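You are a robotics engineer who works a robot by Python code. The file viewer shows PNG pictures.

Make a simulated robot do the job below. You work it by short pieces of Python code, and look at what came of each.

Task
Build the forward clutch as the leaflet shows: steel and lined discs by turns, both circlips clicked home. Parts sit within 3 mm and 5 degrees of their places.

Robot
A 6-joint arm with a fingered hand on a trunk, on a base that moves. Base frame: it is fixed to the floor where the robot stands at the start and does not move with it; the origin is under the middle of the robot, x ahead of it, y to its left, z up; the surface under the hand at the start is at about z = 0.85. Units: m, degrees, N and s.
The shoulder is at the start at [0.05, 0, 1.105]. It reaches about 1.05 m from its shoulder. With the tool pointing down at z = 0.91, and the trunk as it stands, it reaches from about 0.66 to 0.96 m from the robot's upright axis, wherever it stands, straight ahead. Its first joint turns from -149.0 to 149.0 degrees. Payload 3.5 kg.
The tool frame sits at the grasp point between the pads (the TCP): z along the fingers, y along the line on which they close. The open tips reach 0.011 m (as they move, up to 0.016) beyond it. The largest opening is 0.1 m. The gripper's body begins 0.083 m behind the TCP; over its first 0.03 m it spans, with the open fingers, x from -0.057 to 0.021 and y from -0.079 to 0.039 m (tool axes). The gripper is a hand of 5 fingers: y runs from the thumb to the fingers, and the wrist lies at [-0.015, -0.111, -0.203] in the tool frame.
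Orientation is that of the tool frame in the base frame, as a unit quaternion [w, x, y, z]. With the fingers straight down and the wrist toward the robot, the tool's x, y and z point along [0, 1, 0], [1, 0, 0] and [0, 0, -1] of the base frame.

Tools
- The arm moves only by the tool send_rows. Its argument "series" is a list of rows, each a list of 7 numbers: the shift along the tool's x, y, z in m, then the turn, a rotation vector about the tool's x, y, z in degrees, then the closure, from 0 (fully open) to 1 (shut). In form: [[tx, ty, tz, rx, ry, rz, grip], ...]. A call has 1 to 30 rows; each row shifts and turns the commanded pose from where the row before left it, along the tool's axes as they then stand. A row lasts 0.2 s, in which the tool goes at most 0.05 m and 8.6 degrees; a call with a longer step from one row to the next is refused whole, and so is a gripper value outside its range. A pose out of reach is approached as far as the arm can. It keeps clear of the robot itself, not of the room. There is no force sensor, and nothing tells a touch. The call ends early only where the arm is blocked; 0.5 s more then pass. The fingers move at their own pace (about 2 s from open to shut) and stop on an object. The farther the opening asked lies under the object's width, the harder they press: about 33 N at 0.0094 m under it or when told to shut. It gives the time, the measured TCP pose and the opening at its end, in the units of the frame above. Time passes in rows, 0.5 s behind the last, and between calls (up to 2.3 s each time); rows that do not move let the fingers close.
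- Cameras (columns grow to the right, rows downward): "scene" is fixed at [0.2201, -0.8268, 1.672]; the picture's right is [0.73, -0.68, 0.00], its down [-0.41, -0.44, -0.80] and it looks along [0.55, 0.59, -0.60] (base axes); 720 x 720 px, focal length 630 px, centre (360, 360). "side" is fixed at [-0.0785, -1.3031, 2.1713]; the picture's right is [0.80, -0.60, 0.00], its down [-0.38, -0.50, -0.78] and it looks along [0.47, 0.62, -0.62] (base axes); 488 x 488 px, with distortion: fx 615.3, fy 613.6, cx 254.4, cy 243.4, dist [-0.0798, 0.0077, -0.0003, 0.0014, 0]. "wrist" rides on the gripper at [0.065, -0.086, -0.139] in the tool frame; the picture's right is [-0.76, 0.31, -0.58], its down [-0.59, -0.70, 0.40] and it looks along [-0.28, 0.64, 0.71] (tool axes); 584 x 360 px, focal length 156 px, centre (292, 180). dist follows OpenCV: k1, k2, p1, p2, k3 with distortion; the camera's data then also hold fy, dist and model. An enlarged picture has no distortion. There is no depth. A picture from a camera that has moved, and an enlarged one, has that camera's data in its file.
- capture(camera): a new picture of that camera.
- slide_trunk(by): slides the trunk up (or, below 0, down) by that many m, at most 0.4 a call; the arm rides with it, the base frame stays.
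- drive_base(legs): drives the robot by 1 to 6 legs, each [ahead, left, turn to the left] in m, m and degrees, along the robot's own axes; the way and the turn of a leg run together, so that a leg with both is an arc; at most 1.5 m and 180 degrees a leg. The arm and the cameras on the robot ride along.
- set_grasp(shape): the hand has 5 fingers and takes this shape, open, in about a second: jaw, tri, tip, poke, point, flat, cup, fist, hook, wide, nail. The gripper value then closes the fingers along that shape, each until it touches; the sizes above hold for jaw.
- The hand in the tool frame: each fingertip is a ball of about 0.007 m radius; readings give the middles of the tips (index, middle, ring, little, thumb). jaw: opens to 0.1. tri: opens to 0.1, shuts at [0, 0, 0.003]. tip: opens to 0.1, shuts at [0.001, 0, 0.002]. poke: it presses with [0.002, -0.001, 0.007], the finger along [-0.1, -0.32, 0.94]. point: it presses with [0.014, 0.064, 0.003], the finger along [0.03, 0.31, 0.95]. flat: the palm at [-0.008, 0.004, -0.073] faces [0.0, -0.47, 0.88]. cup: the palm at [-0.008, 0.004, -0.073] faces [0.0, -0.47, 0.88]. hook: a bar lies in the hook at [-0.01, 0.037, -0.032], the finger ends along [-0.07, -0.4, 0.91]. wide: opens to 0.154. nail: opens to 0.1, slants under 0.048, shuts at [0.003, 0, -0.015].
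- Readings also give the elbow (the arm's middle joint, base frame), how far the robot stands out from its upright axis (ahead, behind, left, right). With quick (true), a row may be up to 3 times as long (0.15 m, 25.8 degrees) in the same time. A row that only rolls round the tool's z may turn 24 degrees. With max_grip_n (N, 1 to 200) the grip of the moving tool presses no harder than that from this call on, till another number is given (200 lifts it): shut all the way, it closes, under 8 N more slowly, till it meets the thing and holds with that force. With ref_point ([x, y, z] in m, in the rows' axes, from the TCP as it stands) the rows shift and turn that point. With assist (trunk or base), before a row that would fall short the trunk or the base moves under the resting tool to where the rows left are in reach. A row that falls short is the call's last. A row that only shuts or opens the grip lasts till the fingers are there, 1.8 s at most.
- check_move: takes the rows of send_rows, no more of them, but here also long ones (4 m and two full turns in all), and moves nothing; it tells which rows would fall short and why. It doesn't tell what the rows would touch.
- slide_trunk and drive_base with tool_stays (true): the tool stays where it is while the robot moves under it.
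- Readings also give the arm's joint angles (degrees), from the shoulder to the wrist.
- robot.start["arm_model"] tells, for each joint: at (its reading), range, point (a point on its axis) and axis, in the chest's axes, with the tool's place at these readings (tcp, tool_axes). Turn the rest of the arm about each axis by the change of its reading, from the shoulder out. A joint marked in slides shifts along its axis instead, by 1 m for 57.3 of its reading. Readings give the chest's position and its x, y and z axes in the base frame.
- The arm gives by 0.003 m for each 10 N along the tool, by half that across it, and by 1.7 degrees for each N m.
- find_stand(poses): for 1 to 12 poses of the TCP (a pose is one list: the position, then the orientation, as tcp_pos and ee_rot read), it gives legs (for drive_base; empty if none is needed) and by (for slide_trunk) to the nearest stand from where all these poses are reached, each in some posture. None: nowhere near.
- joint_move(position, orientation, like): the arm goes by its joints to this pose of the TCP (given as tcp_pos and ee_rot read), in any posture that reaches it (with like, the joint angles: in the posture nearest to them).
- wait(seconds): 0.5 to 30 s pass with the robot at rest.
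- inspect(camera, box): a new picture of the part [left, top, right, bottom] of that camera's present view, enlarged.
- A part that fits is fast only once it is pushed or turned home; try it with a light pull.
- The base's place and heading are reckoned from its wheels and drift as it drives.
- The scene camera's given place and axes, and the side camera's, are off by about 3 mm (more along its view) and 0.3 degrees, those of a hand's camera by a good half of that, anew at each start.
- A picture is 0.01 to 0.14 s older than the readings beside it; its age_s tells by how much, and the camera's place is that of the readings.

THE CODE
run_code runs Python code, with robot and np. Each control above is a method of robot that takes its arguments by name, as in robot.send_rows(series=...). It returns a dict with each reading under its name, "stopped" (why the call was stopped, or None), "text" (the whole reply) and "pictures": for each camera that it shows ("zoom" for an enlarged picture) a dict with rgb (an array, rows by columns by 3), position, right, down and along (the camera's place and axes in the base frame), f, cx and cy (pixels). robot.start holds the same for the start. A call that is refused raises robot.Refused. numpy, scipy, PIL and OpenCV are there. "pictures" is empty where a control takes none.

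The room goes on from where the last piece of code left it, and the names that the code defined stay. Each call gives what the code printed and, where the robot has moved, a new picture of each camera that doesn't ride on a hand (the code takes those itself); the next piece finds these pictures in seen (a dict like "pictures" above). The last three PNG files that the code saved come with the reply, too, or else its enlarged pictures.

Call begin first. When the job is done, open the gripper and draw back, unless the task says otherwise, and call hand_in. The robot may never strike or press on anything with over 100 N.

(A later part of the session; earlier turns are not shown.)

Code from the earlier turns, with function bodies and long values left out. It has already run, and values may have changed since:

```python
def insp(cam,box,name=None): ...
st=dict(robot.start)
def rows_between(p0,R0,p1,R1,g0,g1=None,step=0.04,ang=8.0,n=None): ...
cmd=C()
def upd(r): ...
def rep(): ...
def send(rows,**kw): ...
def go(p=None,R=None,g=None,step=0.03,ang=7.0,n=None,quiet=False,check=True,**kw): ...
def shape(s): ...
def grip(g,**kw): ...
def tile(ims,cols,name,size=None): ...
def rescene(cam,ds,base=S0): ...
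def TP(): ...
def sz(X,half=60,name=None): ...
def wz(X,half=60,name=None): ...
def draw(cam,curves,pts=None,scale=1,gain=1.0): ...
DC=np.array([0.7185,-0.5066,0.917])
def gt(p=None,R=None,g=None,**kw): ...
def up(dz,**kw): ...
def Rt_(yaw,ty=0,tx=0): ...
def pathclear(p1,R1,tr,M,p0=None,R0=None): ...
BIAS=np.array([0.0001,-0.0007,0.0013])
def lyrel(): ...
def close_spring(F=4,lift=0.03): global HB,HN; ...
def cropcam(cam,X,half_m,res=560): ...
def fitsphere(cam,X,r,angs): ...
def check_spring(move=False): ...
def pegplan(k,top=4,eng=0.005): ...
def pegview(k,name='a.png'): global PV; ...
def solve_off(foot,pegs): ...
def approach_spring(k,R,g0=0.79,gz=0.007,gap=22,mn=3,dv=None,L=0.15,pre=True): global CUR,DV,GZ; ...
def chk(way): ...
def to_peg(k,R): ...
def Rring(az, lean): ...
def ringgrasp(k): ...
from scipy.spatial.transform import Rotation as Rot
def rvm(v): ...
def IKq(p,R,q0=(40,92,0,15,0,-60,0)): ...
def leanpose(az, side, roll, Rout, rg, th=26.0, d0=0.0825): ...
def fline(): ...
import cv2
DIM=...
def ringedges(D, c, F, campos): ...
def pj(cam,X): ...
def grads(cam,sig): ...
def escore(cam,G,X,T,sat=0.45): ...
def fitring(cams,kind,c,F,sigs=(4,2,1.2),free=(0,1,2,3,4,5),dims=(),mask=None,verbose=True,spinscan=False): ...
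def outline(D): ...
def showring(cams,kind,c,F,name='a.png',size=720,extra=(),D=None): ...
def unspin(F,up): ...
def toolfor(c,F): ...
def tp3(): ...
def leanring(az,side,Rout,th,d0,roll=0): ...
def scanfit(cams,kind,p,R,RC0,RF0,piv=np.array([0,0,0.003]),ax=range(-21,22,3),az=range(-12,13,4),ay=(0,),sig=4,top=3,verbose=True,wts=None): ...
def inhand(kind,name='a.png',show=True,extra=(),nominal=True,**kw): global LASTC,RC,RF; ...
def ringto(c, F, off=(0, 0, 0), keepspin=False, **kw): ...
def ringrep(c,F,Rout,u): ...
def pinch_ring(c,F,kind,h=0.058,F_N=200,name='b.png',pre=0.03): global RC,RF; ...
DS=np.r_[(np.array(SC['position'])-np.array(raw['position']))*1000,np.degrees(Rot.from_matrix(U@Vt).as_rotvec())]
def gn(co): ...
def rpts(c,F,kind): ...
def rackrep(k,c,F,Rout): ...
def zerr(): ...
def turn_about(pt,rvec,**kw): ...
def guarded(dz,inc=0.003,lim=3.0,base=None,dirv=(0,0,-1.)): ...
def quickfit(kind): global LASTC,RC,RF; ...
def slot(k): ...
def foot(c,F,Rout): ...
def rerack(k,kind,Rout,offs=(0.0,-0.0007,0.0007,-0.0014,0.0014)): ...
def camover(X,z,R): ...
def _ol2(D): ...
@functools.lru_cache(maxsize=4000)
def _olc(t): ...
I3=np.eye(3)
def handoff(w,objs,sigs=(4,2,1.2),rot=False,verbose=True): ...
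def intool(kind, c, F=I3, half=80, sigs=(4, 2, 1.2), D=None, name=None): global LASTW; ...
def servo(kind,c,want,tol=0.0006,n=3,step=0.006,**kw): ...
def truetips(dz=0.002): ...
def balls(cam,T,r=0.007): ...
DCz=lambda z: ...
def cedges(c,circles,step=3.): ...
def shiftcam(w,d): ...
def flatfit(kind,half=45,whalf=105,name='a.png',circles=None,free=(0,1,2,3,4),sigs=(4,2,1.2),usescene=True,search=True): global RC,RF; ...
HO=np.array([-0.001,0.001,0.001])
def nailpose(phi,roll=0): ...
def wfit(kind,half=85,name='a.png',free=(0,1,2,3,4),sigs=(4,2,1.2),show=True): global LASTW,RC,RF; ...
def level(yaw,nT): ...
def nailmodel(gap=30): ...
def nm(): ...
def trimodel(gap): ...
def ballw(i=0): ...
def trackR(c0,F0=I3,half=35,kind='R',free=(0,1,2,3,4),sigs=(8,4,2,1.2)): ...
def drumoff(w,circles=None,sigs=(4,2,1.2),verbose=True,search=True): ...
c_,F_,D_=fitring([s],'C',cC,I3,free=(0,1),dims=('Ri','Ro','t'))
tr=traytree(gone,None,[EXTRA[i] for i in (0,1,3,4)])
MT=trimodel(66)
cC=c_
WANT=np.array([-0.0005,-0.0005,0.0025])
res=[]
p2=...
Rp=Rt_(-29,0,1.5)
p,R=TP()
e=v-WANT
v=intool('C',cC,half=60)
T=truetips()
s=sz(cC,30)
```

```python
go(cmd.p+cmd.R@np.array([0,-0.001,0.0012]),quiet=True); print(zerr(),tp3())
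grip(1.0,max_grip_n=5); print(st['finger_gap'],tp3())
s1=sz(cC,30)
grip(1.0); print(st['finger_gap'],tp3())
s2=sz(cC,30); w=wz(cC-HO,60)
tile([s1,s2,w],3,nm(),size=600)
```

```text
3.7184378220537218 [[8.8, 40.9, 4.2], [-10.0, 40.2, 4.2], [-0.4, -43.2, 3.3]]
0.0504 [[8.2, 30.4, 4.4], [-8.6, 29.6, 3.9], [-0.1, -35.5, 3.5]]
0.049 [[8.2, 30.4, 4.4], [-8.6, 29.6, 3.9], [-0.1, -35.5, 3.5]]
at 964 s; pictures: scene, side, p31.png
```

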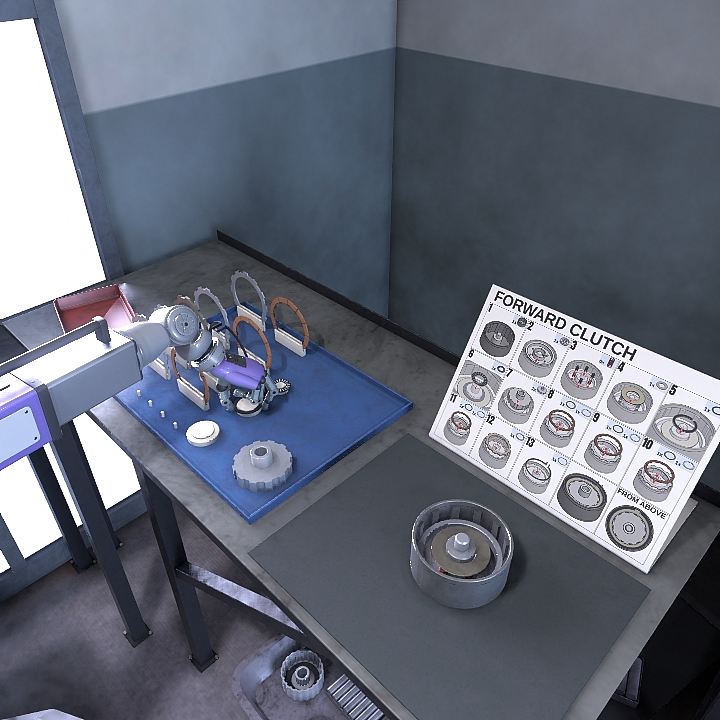

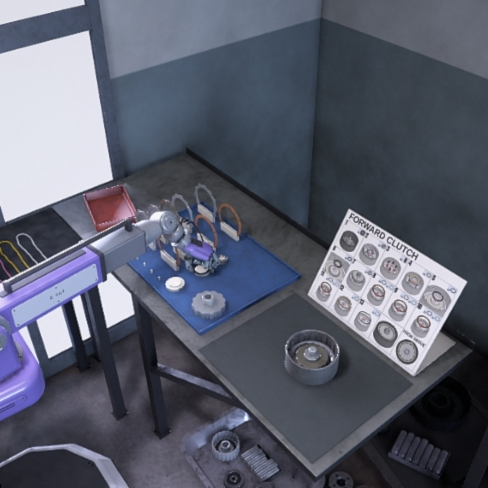

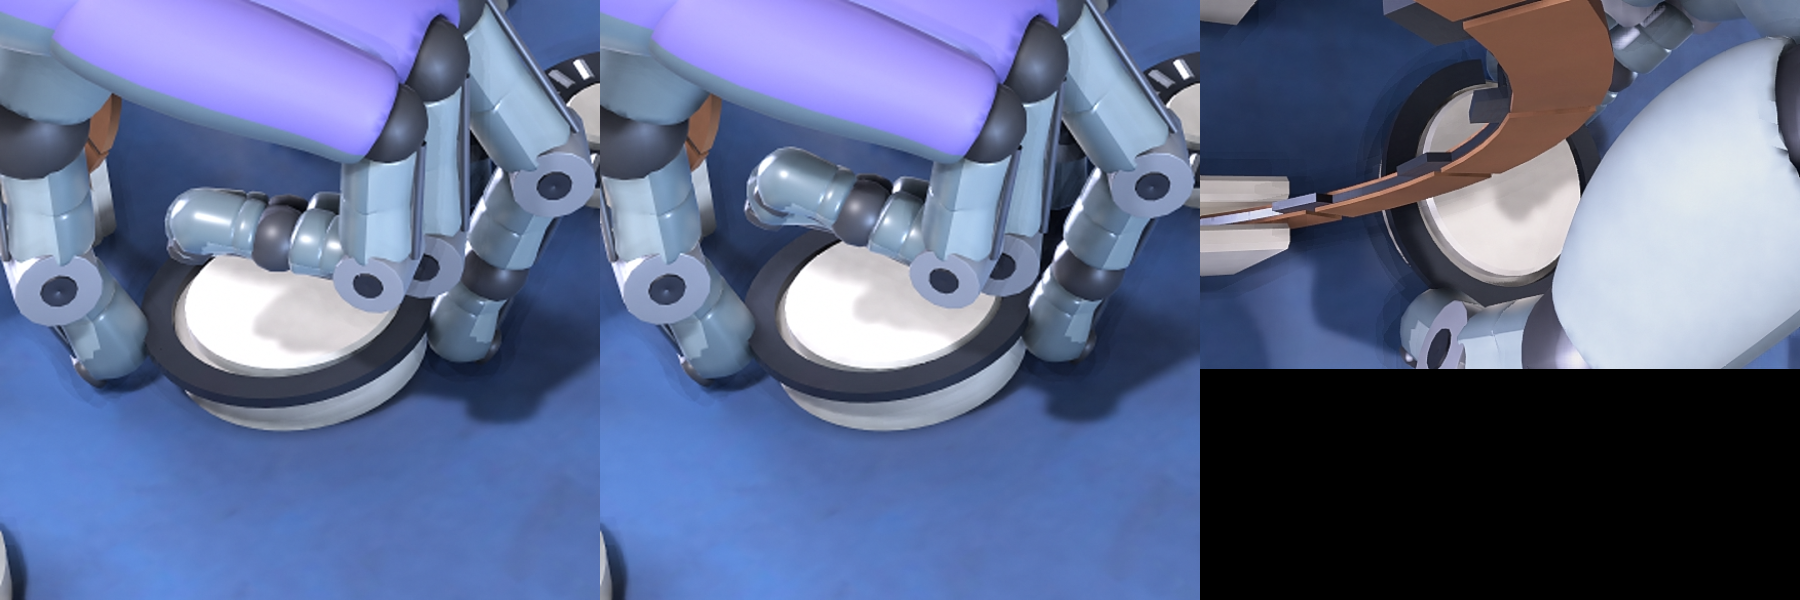

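```python
go(cmd.p+cmd.R@np.array([0,0.0008,0]),quiet=True)
up(0.007,step=0.002,quiet=True); print(st['finger_gap'],tp3())
ims=[sz(cC,30)]
for i in range(2):
    upd(robot.wait(seconds=4)); print(st['finger_gap'],tp3()); ims.append(sz(cC,30))
tile(ims,3,nm(),size=600)
```

```text
0.049 [[8.2, 30.4, 4.4], [-9.1, 28.4, 3.8], [-0.1, -35.5, 3.5]]
0.049 [[8.2, 30.4, 4.4], [-9.1, 28.4, 3.8], [-0.1, -35.5, 3.5]]
0.05 [[8.2, 30.4, 4.4], [-9.1, 28.4, 3.8], [-0.1, -35.5, 3.5]]
at 973 s; pictures: scene, side, p32.png
```

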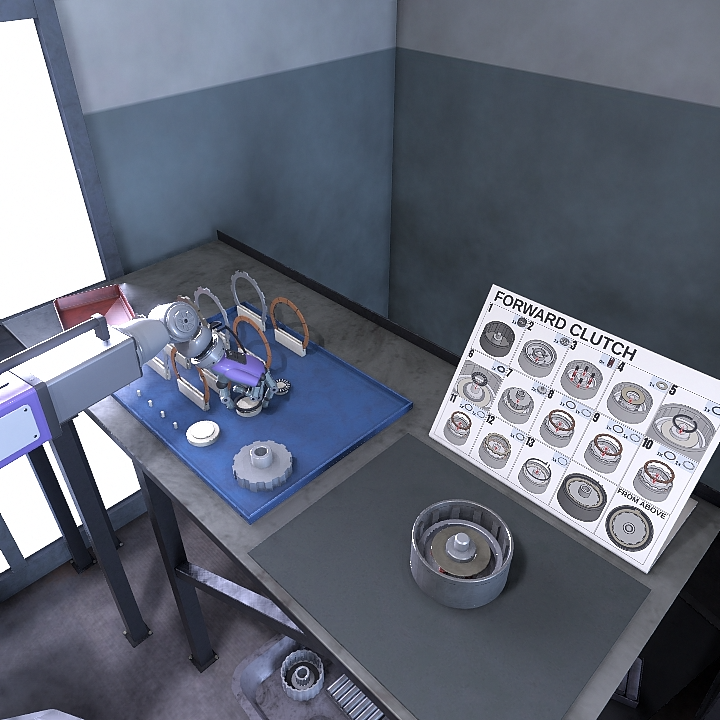

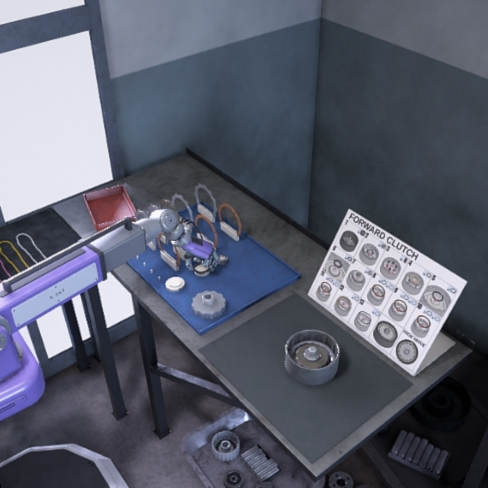

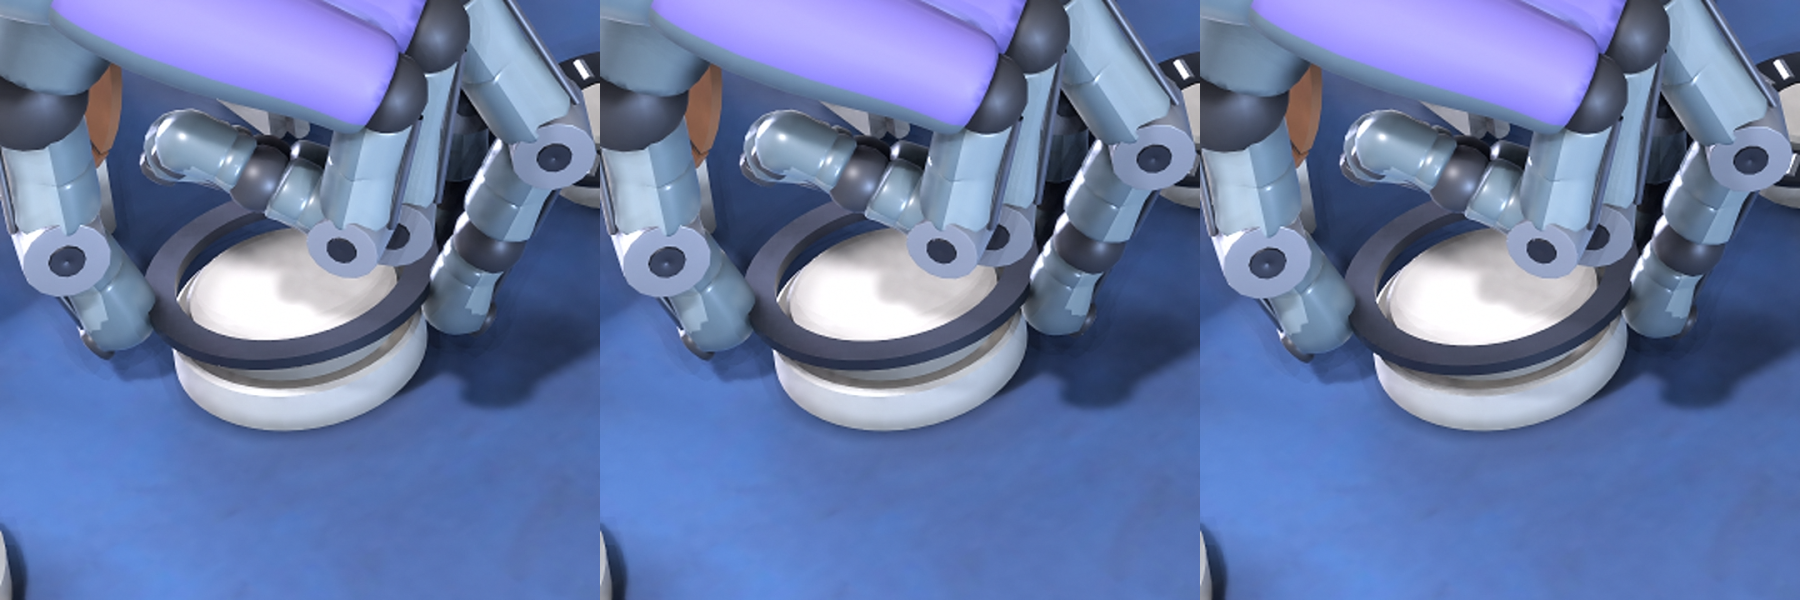

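```python
def way(pts,R=None,step=0.03,ang=7.):
    p,R0=cmd.p,cmd.R; rows=[]
    for q in pts:
        if isinstance(q,tuple): q,S=q
        else: S=R0 if R is None else R
        q=np.array(q,float)-BIAS; rows+=rows_between(p,R0,q,S,cmd.g,step=step,ang=ang); p,R0=q,S
    t=robot.check_move(series=rows[:30])['text']
    if 'every row is in reach' not in t: print(t); raise RuntimeError('reach')
    send(rows)
RC=np.array([0,-0.0025,0.002]); RF=cmd.R.T@I3
p0=cmd.p+BIAS
way([p0+[0,0,0.012],p0+[0.005,-0.01,0.028],[0.725,-0.10,0.90],[0.725,-0.33,0.925],[0.7225,-0.40,0.936],[0.7225,-0.508,0.936]],step=0.033)
HO[:]=[-0.002,0.0005,0.003]
c,F=flatfit('C',name=nm(),half=35,sigs=(6,3,1.2)); print(st['finger_gap'],tp3())
```

```text
HO [-2.3  1.1  2.8] score 0.743
ring c [ 0.7173 -0.5047  0.9407] n [0.031 0.103 0.994] score 0.694 {}
 off centre -1.2 1.9 z 0.9407 tilt 1.8 5.9 | in tool [ 0.6 -0.7  1. ] [ 0.099 -0.048 -0.994]
0.0495 [[8.2, 30.4, 4.4], [-9.1, 28.4, 3.8], [-0.1, -35.5, 3.5]]
at 978 s; pictures: scene, side, p33.png
```

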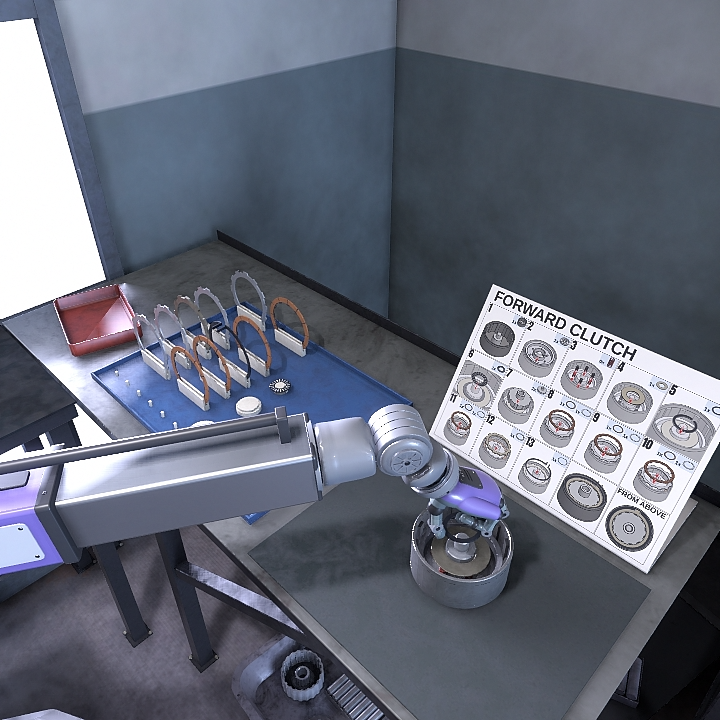

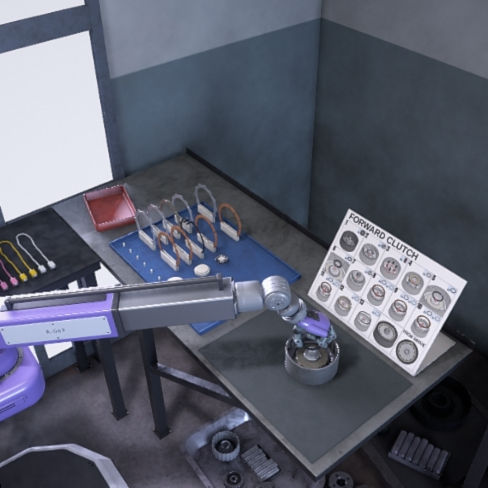

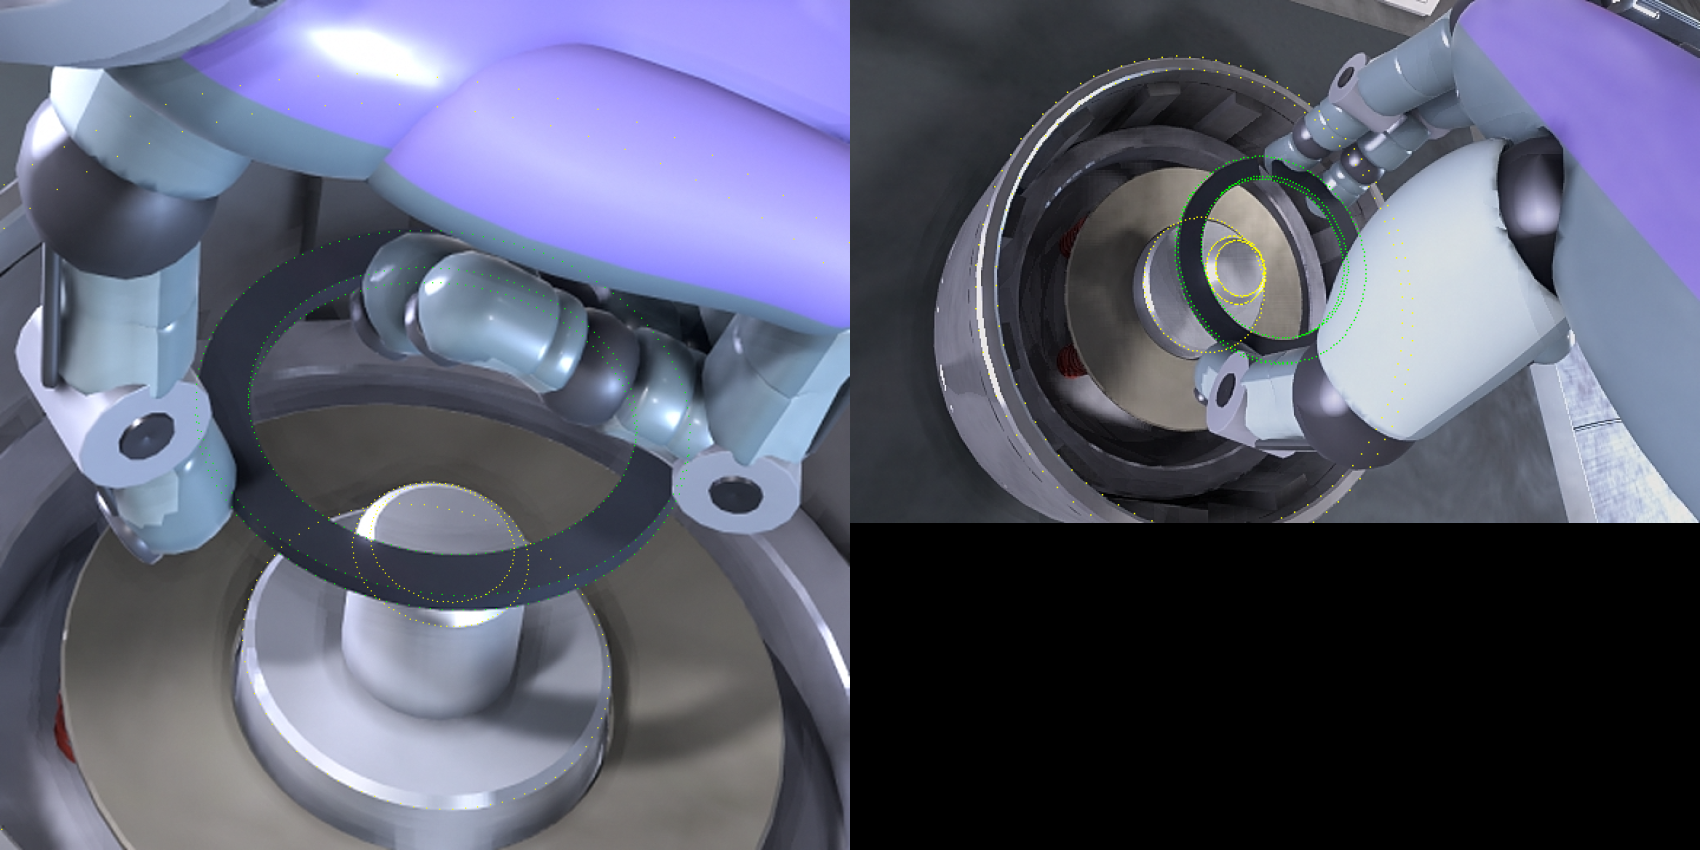

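```python
def levelto(c,F,target,step=0.008,k=1.0):
    n=F[:,2]; ax=np.cross(n,[0,0,1.]); Q=Rot.from_rotvec(ax*k).as_matrix()
    p,R=TP(); arm=c-(p+HO)
    go(cmd.p+(np.array(target)-c)+arm-Q@arm,Q@cmd.R,step=step,ang=3,quiet=True)
levelto(c,F,DCz(0.9055),step=0.01)
c,F=flatfit('C',name=nm(),half=35,sigs=(4,2,1.2),search=False); print(st['finger_gap'],tp3(),zerr(),truetips().round(4))
```

```text
HO [-2.2  1.8  2.5] score 0.681
ring c [ 0.7181 -0.5067  0.906 ] n [-0.021 -0.032  0.999] score 0.591 {}
 off centre -0.4 -0.1 z 0.9060 tilt -1.2 -1.8 | in tool [ 0.6 -0.9  1. ] [ 0.06  -0.048 -0.997]
0.0495 [[8.2, 30.4, 4.4], [-9.1, 28.4, 3.8], [-0.1, -35.5, 3.5]] 10.115076959849812 [[ 0.7491 -0.5149  0.9   ]
 [ 0.7389 -0.529   0.8989]
 [ 0.6877 -0.4898  0.903 ]]
at 980 s; pictures: scene, side, p34.png
```

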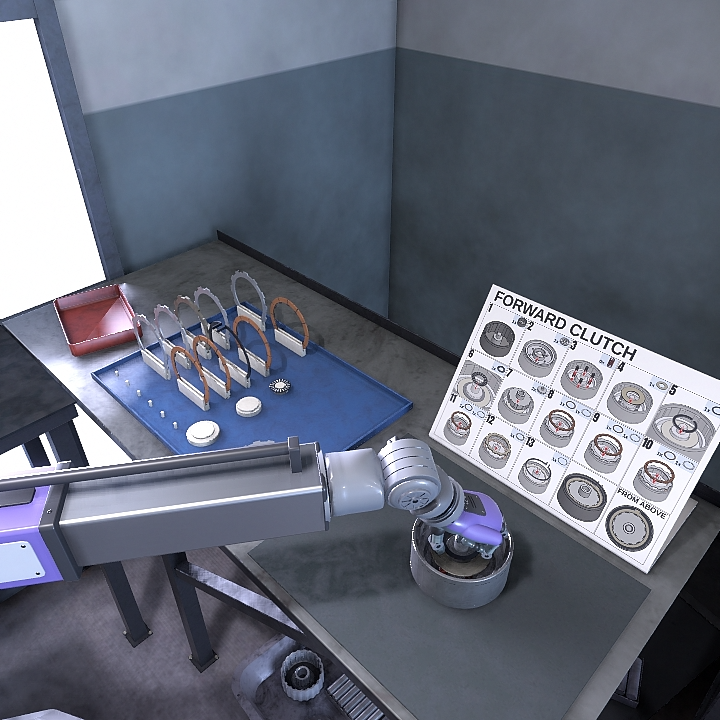

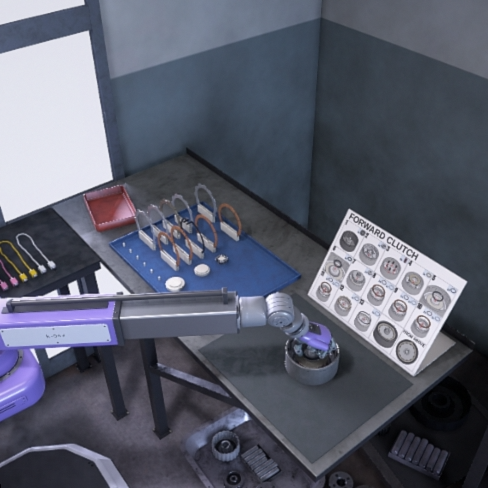

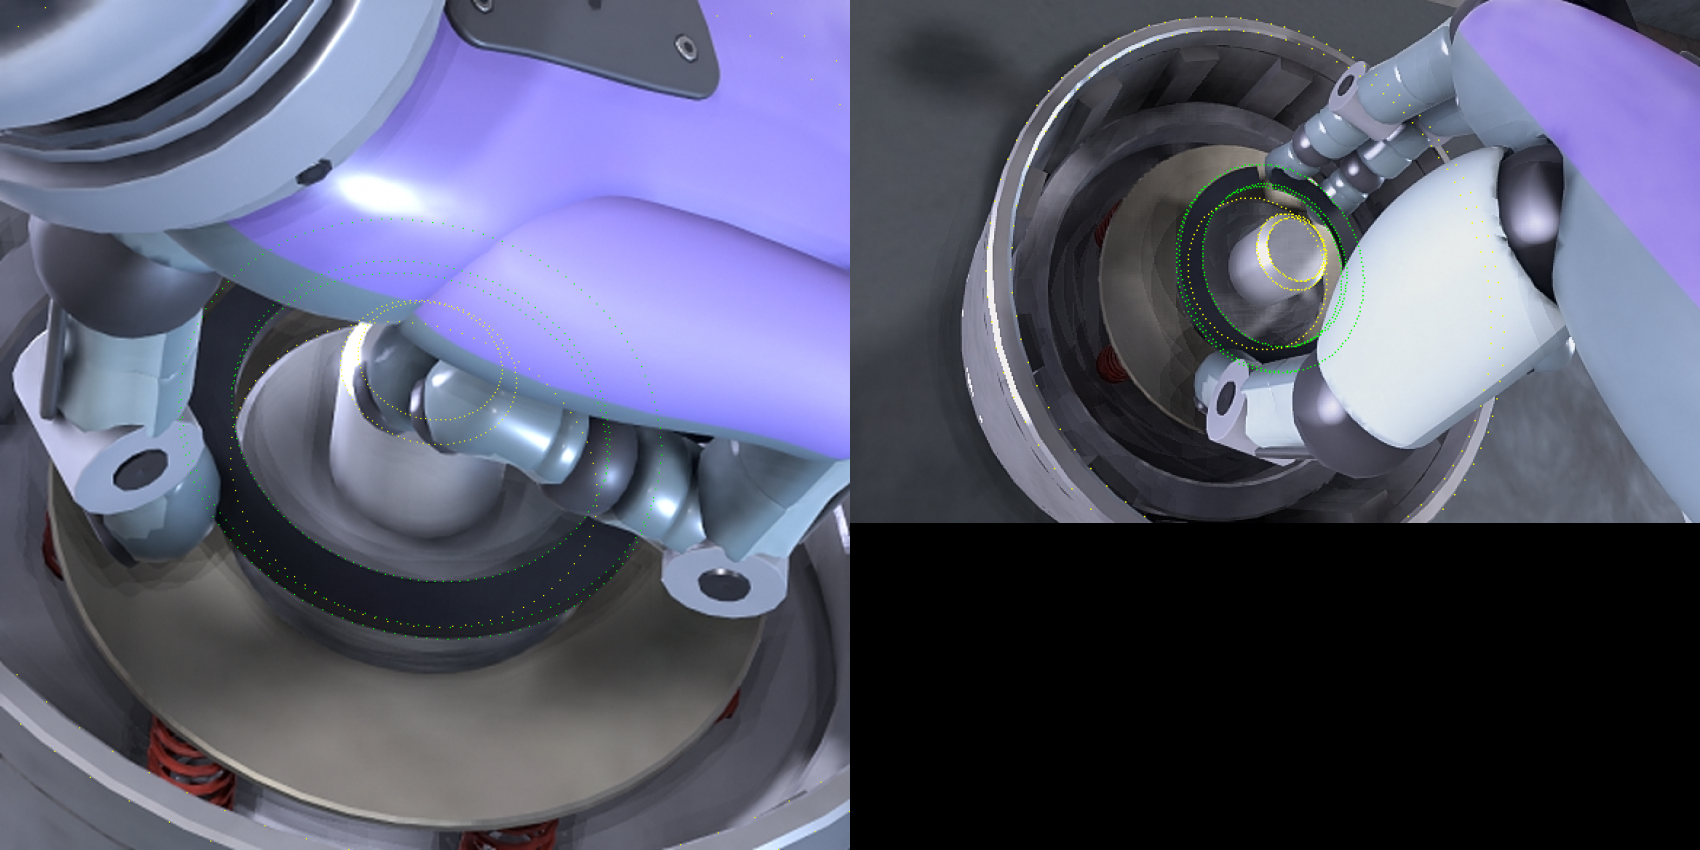

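```python
levelto(c,F,DCz(0.9003),step=0.002,k=0.7)
c,F=flatfit('C',name=nm(),half=35,sigs=(3,1.2),search=False); print(tp3(),zerr(),truetips().round(4))
if np.linalg.norm(c[:2]-DC[:2])>0.0005: go(cmd.p+np.r_[DC[:2]-c[:2],0]*0.8,quiet=True)
grip(0.36); print(st['finger_gap'],tp3())
s=sz(DCz(0.895),35); w=wz(DCz(0.895)-HO,70)
tile([s,w],2,nm(),size=850)
```

```text
HO [-2.   1.2  4.3] score 0.692
ring c [ 0.7185 -0.5075  0.9024] n [0.018 0.075 0.997] score 0.606 {}
 off centre -0.0 -0.9 z 0.9024 tilt 1.0 4.3 | in tool [ 0.3 -0.9  1.4] [ 0.148 -0.069 -0.987]
[[8.2, 30.4, 4.4], [-9.1, 28.4, 3.8], [-0.1, -35.5, 3.5]] 11.53170925879532 [[ 0.7495 -0.5156  0.8965]
 [ 0.7393 -0.5296  0.8959]
 [ 0.6881 -0.4904  0.8999]]
0.0676 [[8.0, 39.2, 3.8], [-9.3, 45.3, 4.2], [-0.4, -40.5, 3.0]]
at 982 s; pictures: scene, side, p35.png, p36.png
```

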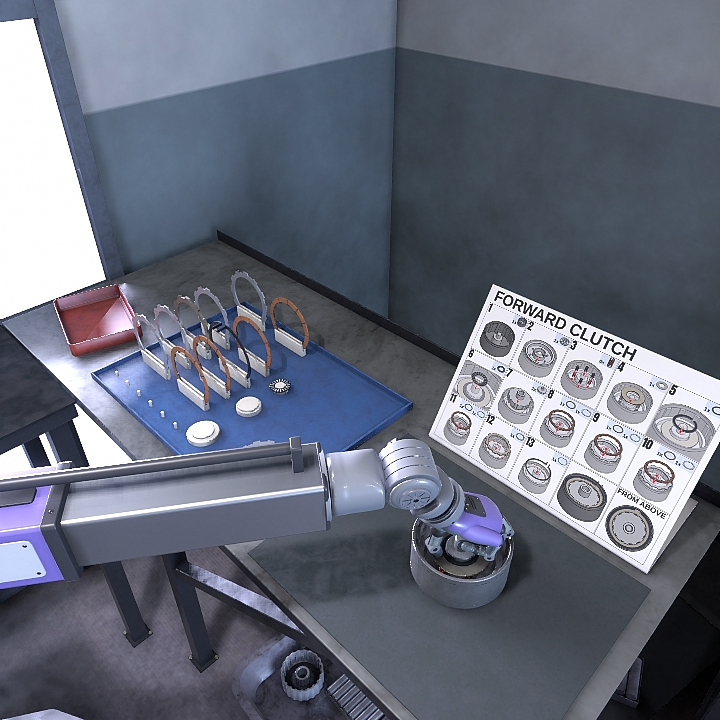

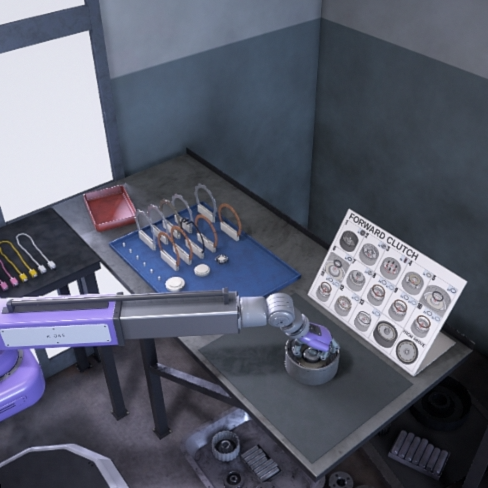

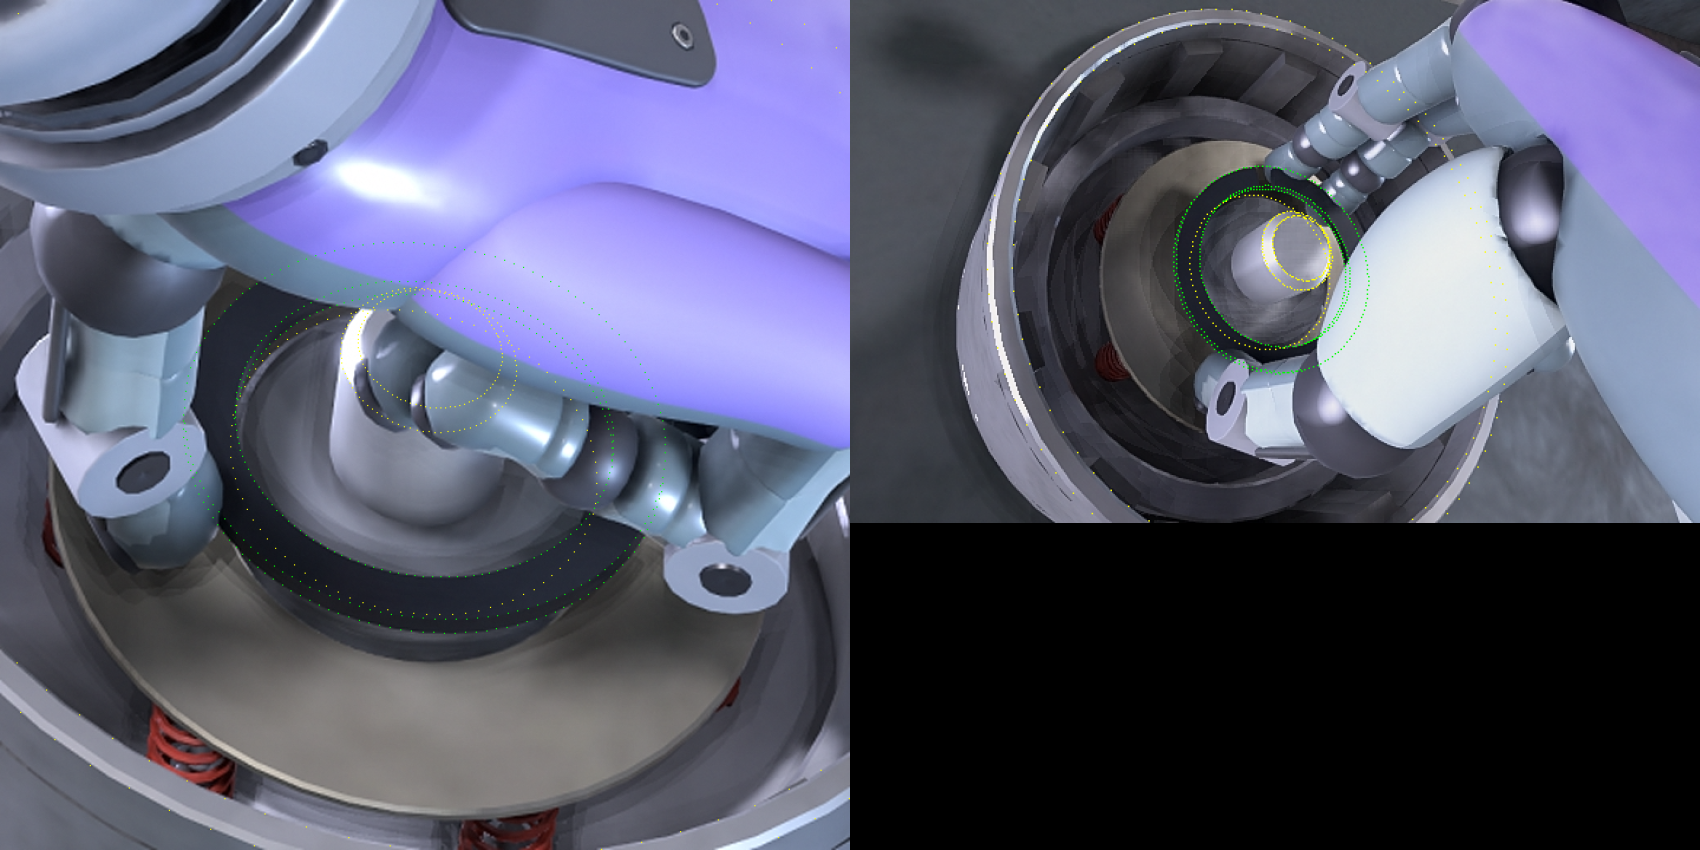

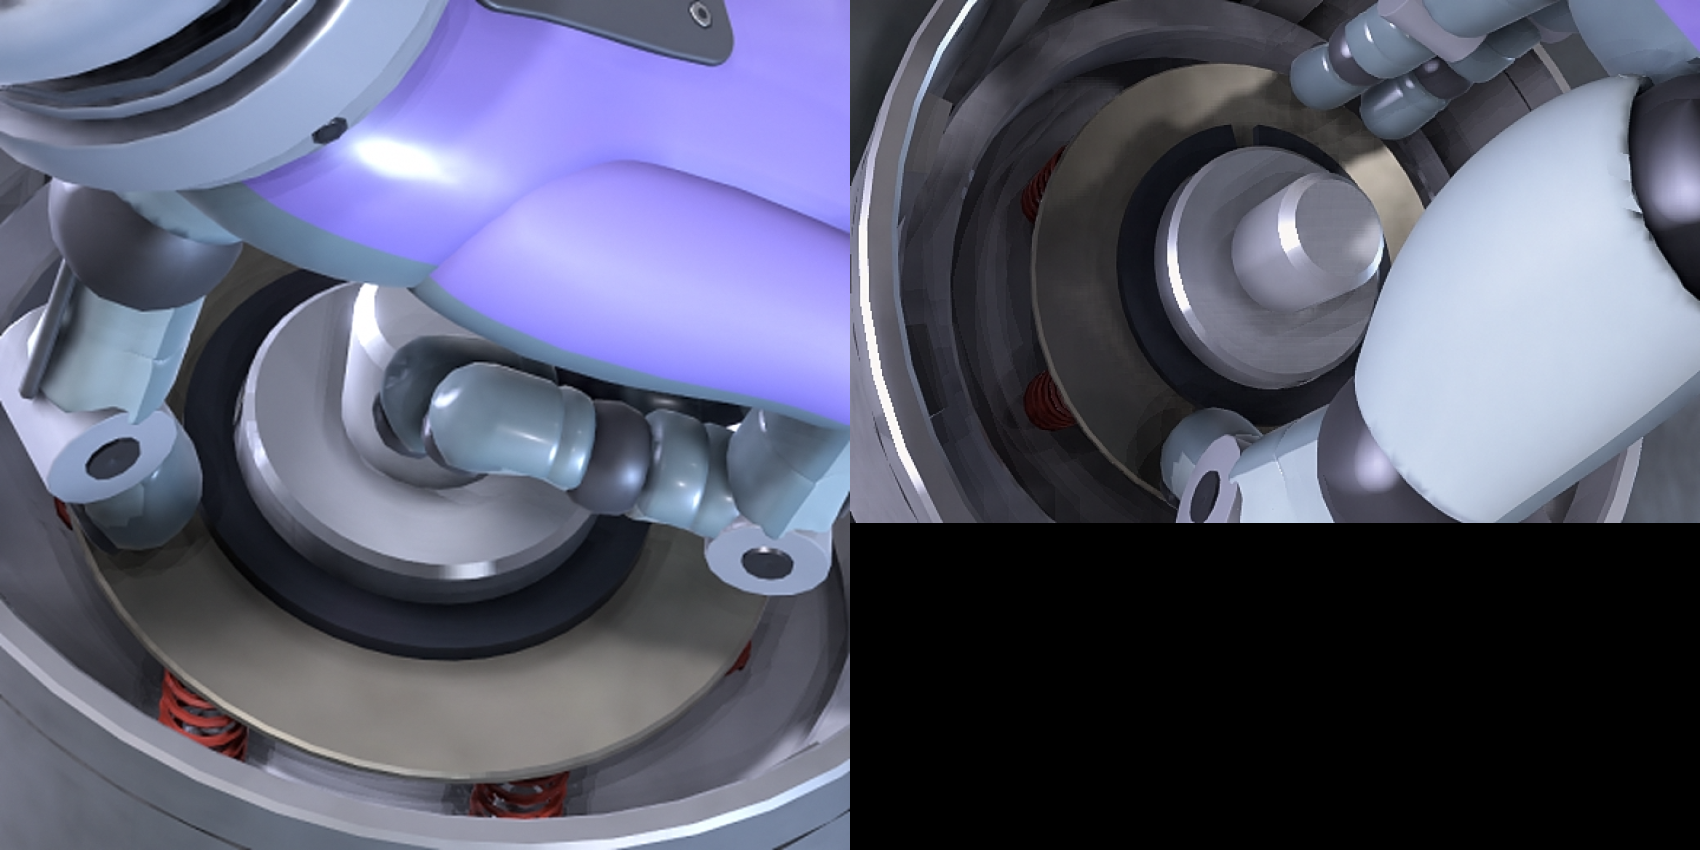

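```python
up(0.05,step=0.015,quiet=True)
Rq=Rt_(-59,-1,1)
gt(DCz(0.95)-HO,Rq,step=0.02,quiet=True)
grip(0.55,max_grip_n=15); grip(0.55); print(tp3())
def stackfit(w,s,zc=0.8895,zr=0.8876):
    cams=[k for k in (s,w) if k is not None]
    mk=None
    cc,Fc,_=fitring(cams,'C',DCz(zc),I3,free=(0,1,2,3,4),sigs=(3,1.2))
    cr,Fr,_=fitring(cams,'R',DCz(zr),I3,free=(0,1,2,3,4),sigs=(3,1.2))
    return cc,Fc,cr,Fr
W0=drumoff(wz(DCz(0.895)-HO,80)); PREF=(cmd.p.copy(),cmd.R.copy())
S0ref=rescene(insp('scene',[425,515,497,587]),DS)
cc,Fc,cr,Fr=stackfit(W0,S0ref)
showring([S0ref,W0],'C',cc,Fc,name=nm(),size=850)
```

```text
[[8.1, 28.5, 4.5], [-8.7, 28.8, 3.7], [0.6, -31.0, 3.7]]
HO [-2.   0.7  2.3] score 0.689
ring c [ 0.7188 -0.5062  0.8903] n [-0.007  0.01   1.   ] score 0.742 {}
ring c [ 0.7178 -0.5072  0.89  ] n [-0.024  0.03   0.999] score 0.625 {}
at 987 s; pictures: scene, side, p37.png
```

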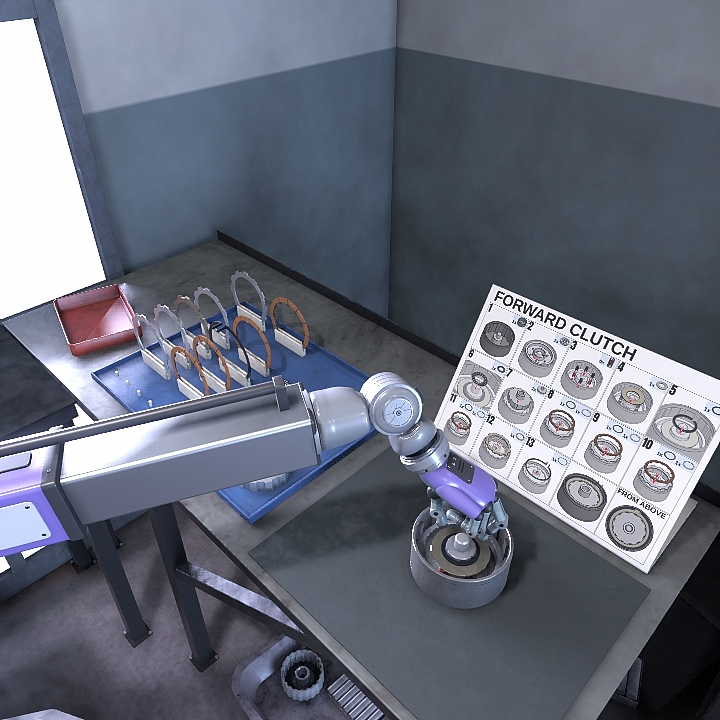

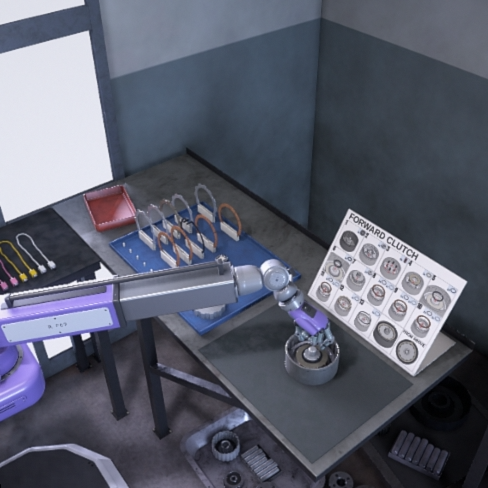

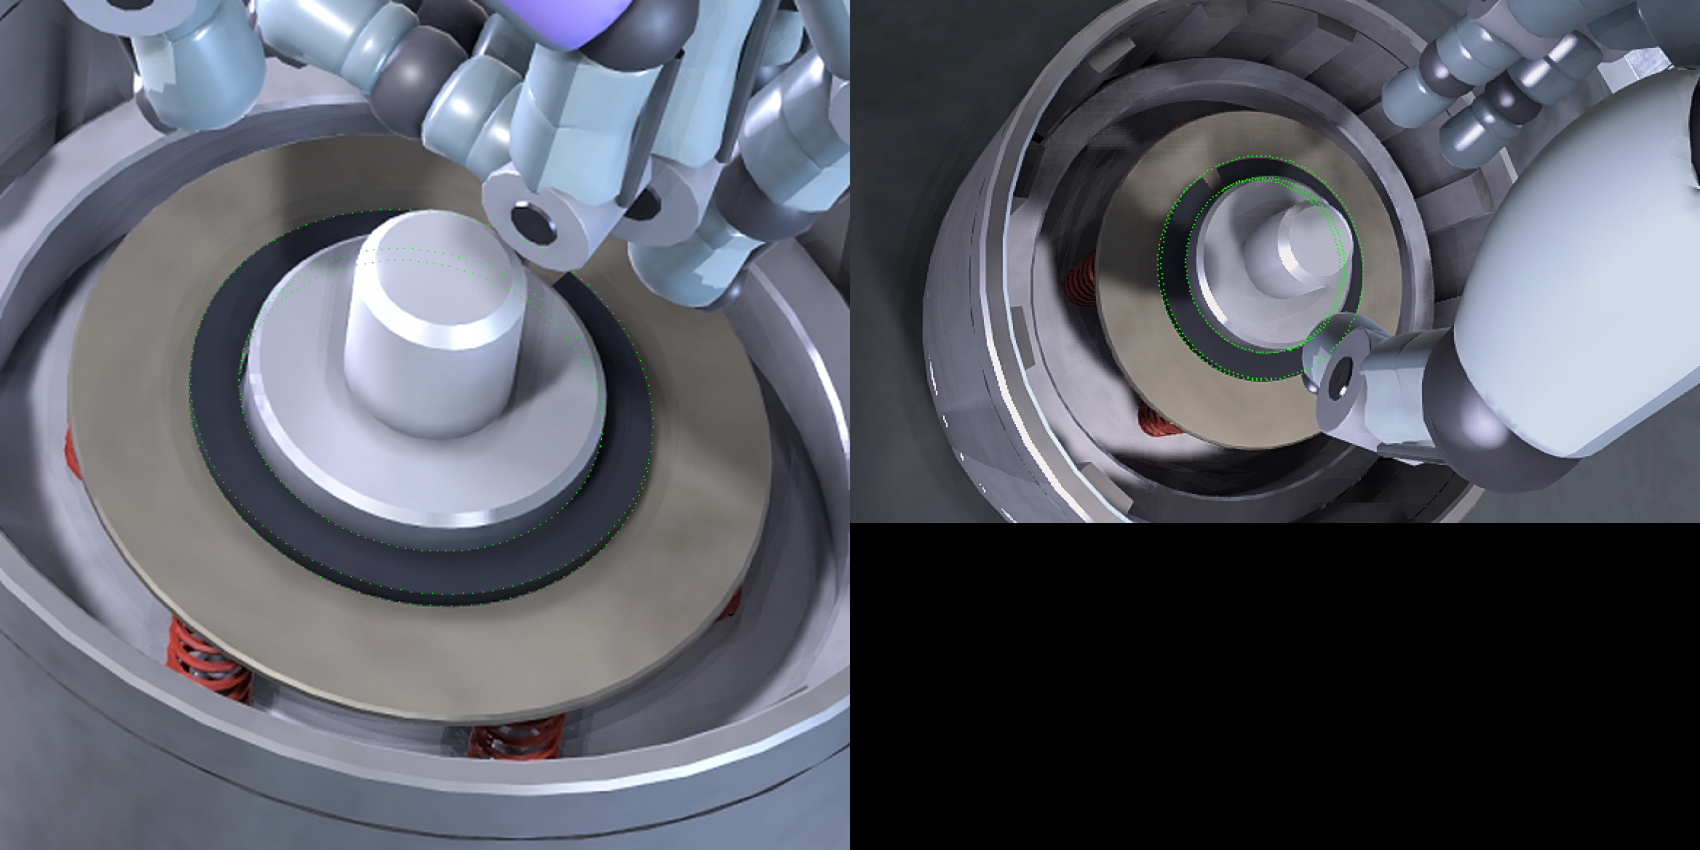

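```python
p,R=TP(); tgt=DCz(0.912)-R@np.array([0,0.0002,0.0])
go(cmd.p+tgt-(p+HO),step=0.012,quiet=True)
w=drumoff(wz(DCz(0.895)-HO,110),search=False); T=truetips()
print([(round(np.linalg.norm(t[:2]-DC[:2])*1000,1),round(t[2],4)) for t in T],zerr())
p,R=TP(); cen=p+HO+R@np.array([0,0.0002,0.006]); go(cmd.p+np.r_[DC[:2]-cen[:2],0]*0.8+[0,0,-0.005],step=0.003,quiet=True)
e0=zerr(); ims=[]
def clipz(s):
    G=grads(s,1.2); best=[]
    for kind,z0 in (('C',0.8903),('R',0.8876)):
        sc=[]
        for dz in np.arange(-0.007,0.0021,0.0002):
            c=DCz(z0+dz); X,T=ringedges(DIM[kind],c,I3,np.array(s['position'])); d=X[:,:2]-DC[:2]
            m=(d@np.array([-0.83,-0.55])>0.6*np.linalg.norm(d,axis=1))&(np.linalg.norm(d,axis=1)>0.026)
            sc.append((escore(s,G,X[m],T[m]),dz))
        best.append((round(max(sc)[1]*1000,1),round(max(sc)[0],2)))
    return best
def sref(): return rescene(insp('scene',[425,515,497,587]),DS)
print('ref',clipz(S0ref))
for i in range(4):
    up(-0.002,step=0.002,quiet=True); s=sref(); ims.append(s)
    print(i,'extra err %.1f'%(zerr()-e0),tp3(),clipz(s))
tile([ims[0],ims[-1]],2,nm())
```

```text
HO [-1.8  0.8  3.1] score 0.776
[(np.float64(29.8), np.float64(0.9054)), (np.float64(31.6), np.float64(0.9061)), (np.float64(30.6), np.float64(0.9071))] 8.143959343255403
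ref [(np.float64(0.6), np.float64(0.95)), (np.float64(1.0), np.float64(0.93))]
0 extra err -0.5 [[8.1, 28.5, 4.5], [-8.9, 29.7, 4.2], [0.6, -31.0, 3.7]] [(np.float64(0.6), np.float64(0.94)), (np.float64(1.0), np.float64(0.9))]
1 extra err -1.2 [[8.1, 28.5, 4.5], [-8.9, 29.7, 4.2], [0.6, -31.0, 3.7]] [(np.float64(0.6), np.float64(0.94)), (np.float64(-0.0), np.float64(0.89))]
2 extra err 0.6 [[9.7, 29.9, 3.8], [-8.9, 29.7, 4.2], [0.1, -29.9, 3.6]] [(np.float64(0.6), np.float64(0.94)), (np.float64(-0.0), np.float64(0.89))]
3 extra err 2.4 [[9.7, 29.9, 3.8], [-8.9, 29.7, 4.2], [0.1, -29.9, 3.6]] [(np.float64(0.6), np.float64(0.94)), (np.float64(-0.0), np.float64(0.89))]
at 991 s; pictures: scene, side, p38.png
```

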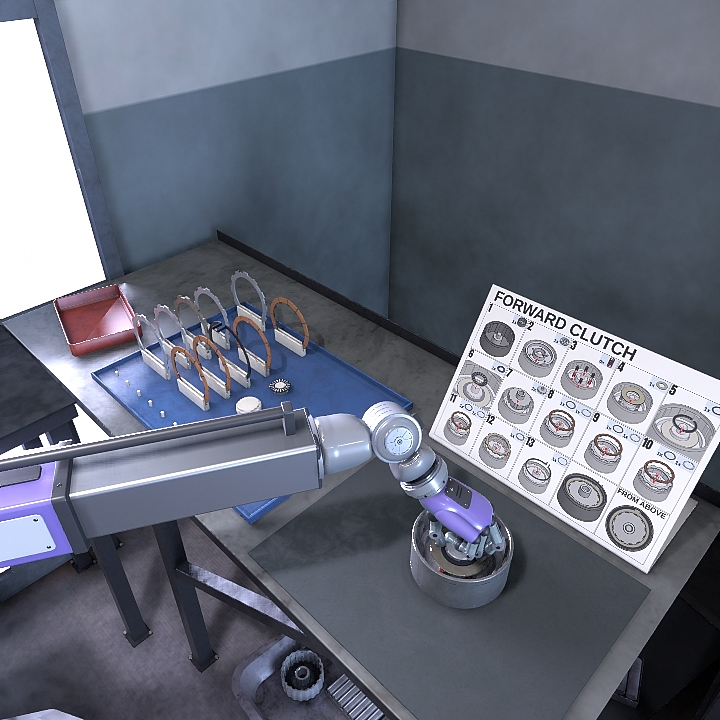

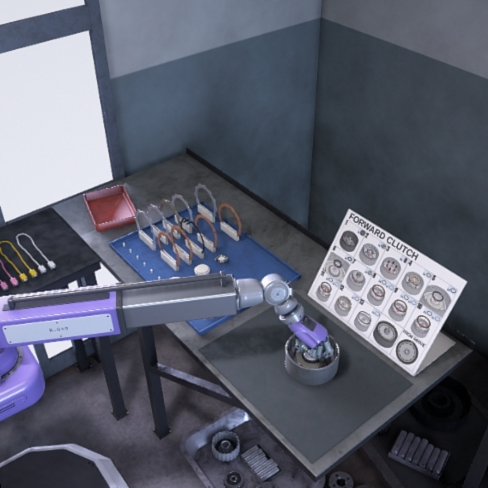

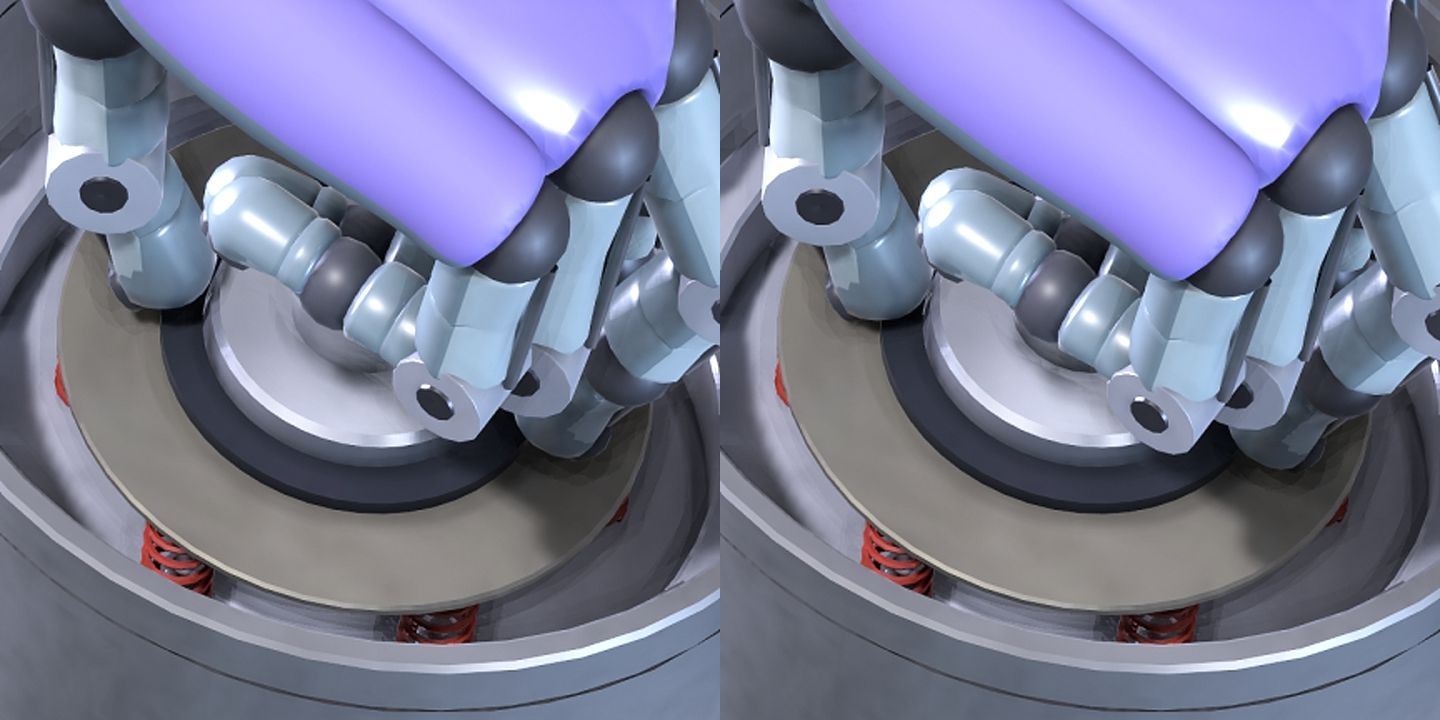

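```python
ims=[]
for i in range(6):
    up(-0.002,step=0.002,quiet=True); s=sref(); ims.append(s); ex=zerr()-e0; cz=clipz(s)
    print(i,'extra err %.1f'%ex,tp3(),[(float(a),float(b)) for a,b in cz])
    if ex>10: break
w=wz(DCz(0.895)-HO,60)
tile([ims[-1],cv2.resize(w['rgb'],None,fx=1.6,fy=1.6)],2,nm()); rep()
```

```text
0 extra err 4.7 [[9.7, 29.9, 3.8], [-9.1, 29.7, 3.1], [0.1, -30.8, 3.3]] [(1.0, 0.93), (-0.0, 0.89)]
1 extra err 5.0 [[8.7, 27.3, 2.9], [-9.2, 26.7, 3.3], [0.1, -24.7, 1.9]] [(1.0, 0.9), (-0.0, 0.86)]
2 extra err 7.8 [[9.2, 26.6, 4.2], [-8.6, 25.2, 3.8], [-1.6, -27.0, 2.2]] [(1.4, 0.9), (0.2, 0.88)]
3 extra err 10.2 [[9.2, 26.6, 4.2], [-9.5, 25.3, 2.6], [-0.5, -25.6, 2.3]] [(1.0, 0.93), (0.2, 0.88)]
t 994.1 tcp [ 0.7149 -0.5071  0.9032] err mm [-8.3 -0.4 18.9] rot err [-1.46 -0.37 -0.97] gap 0.0384 q [27.0, 90.0, 0.0, 14.7, -23.5, -60.1, 38.8] trunk [-0.6, 0.11] stop None
at 994 s; pictures: scene, side, p39.png
```

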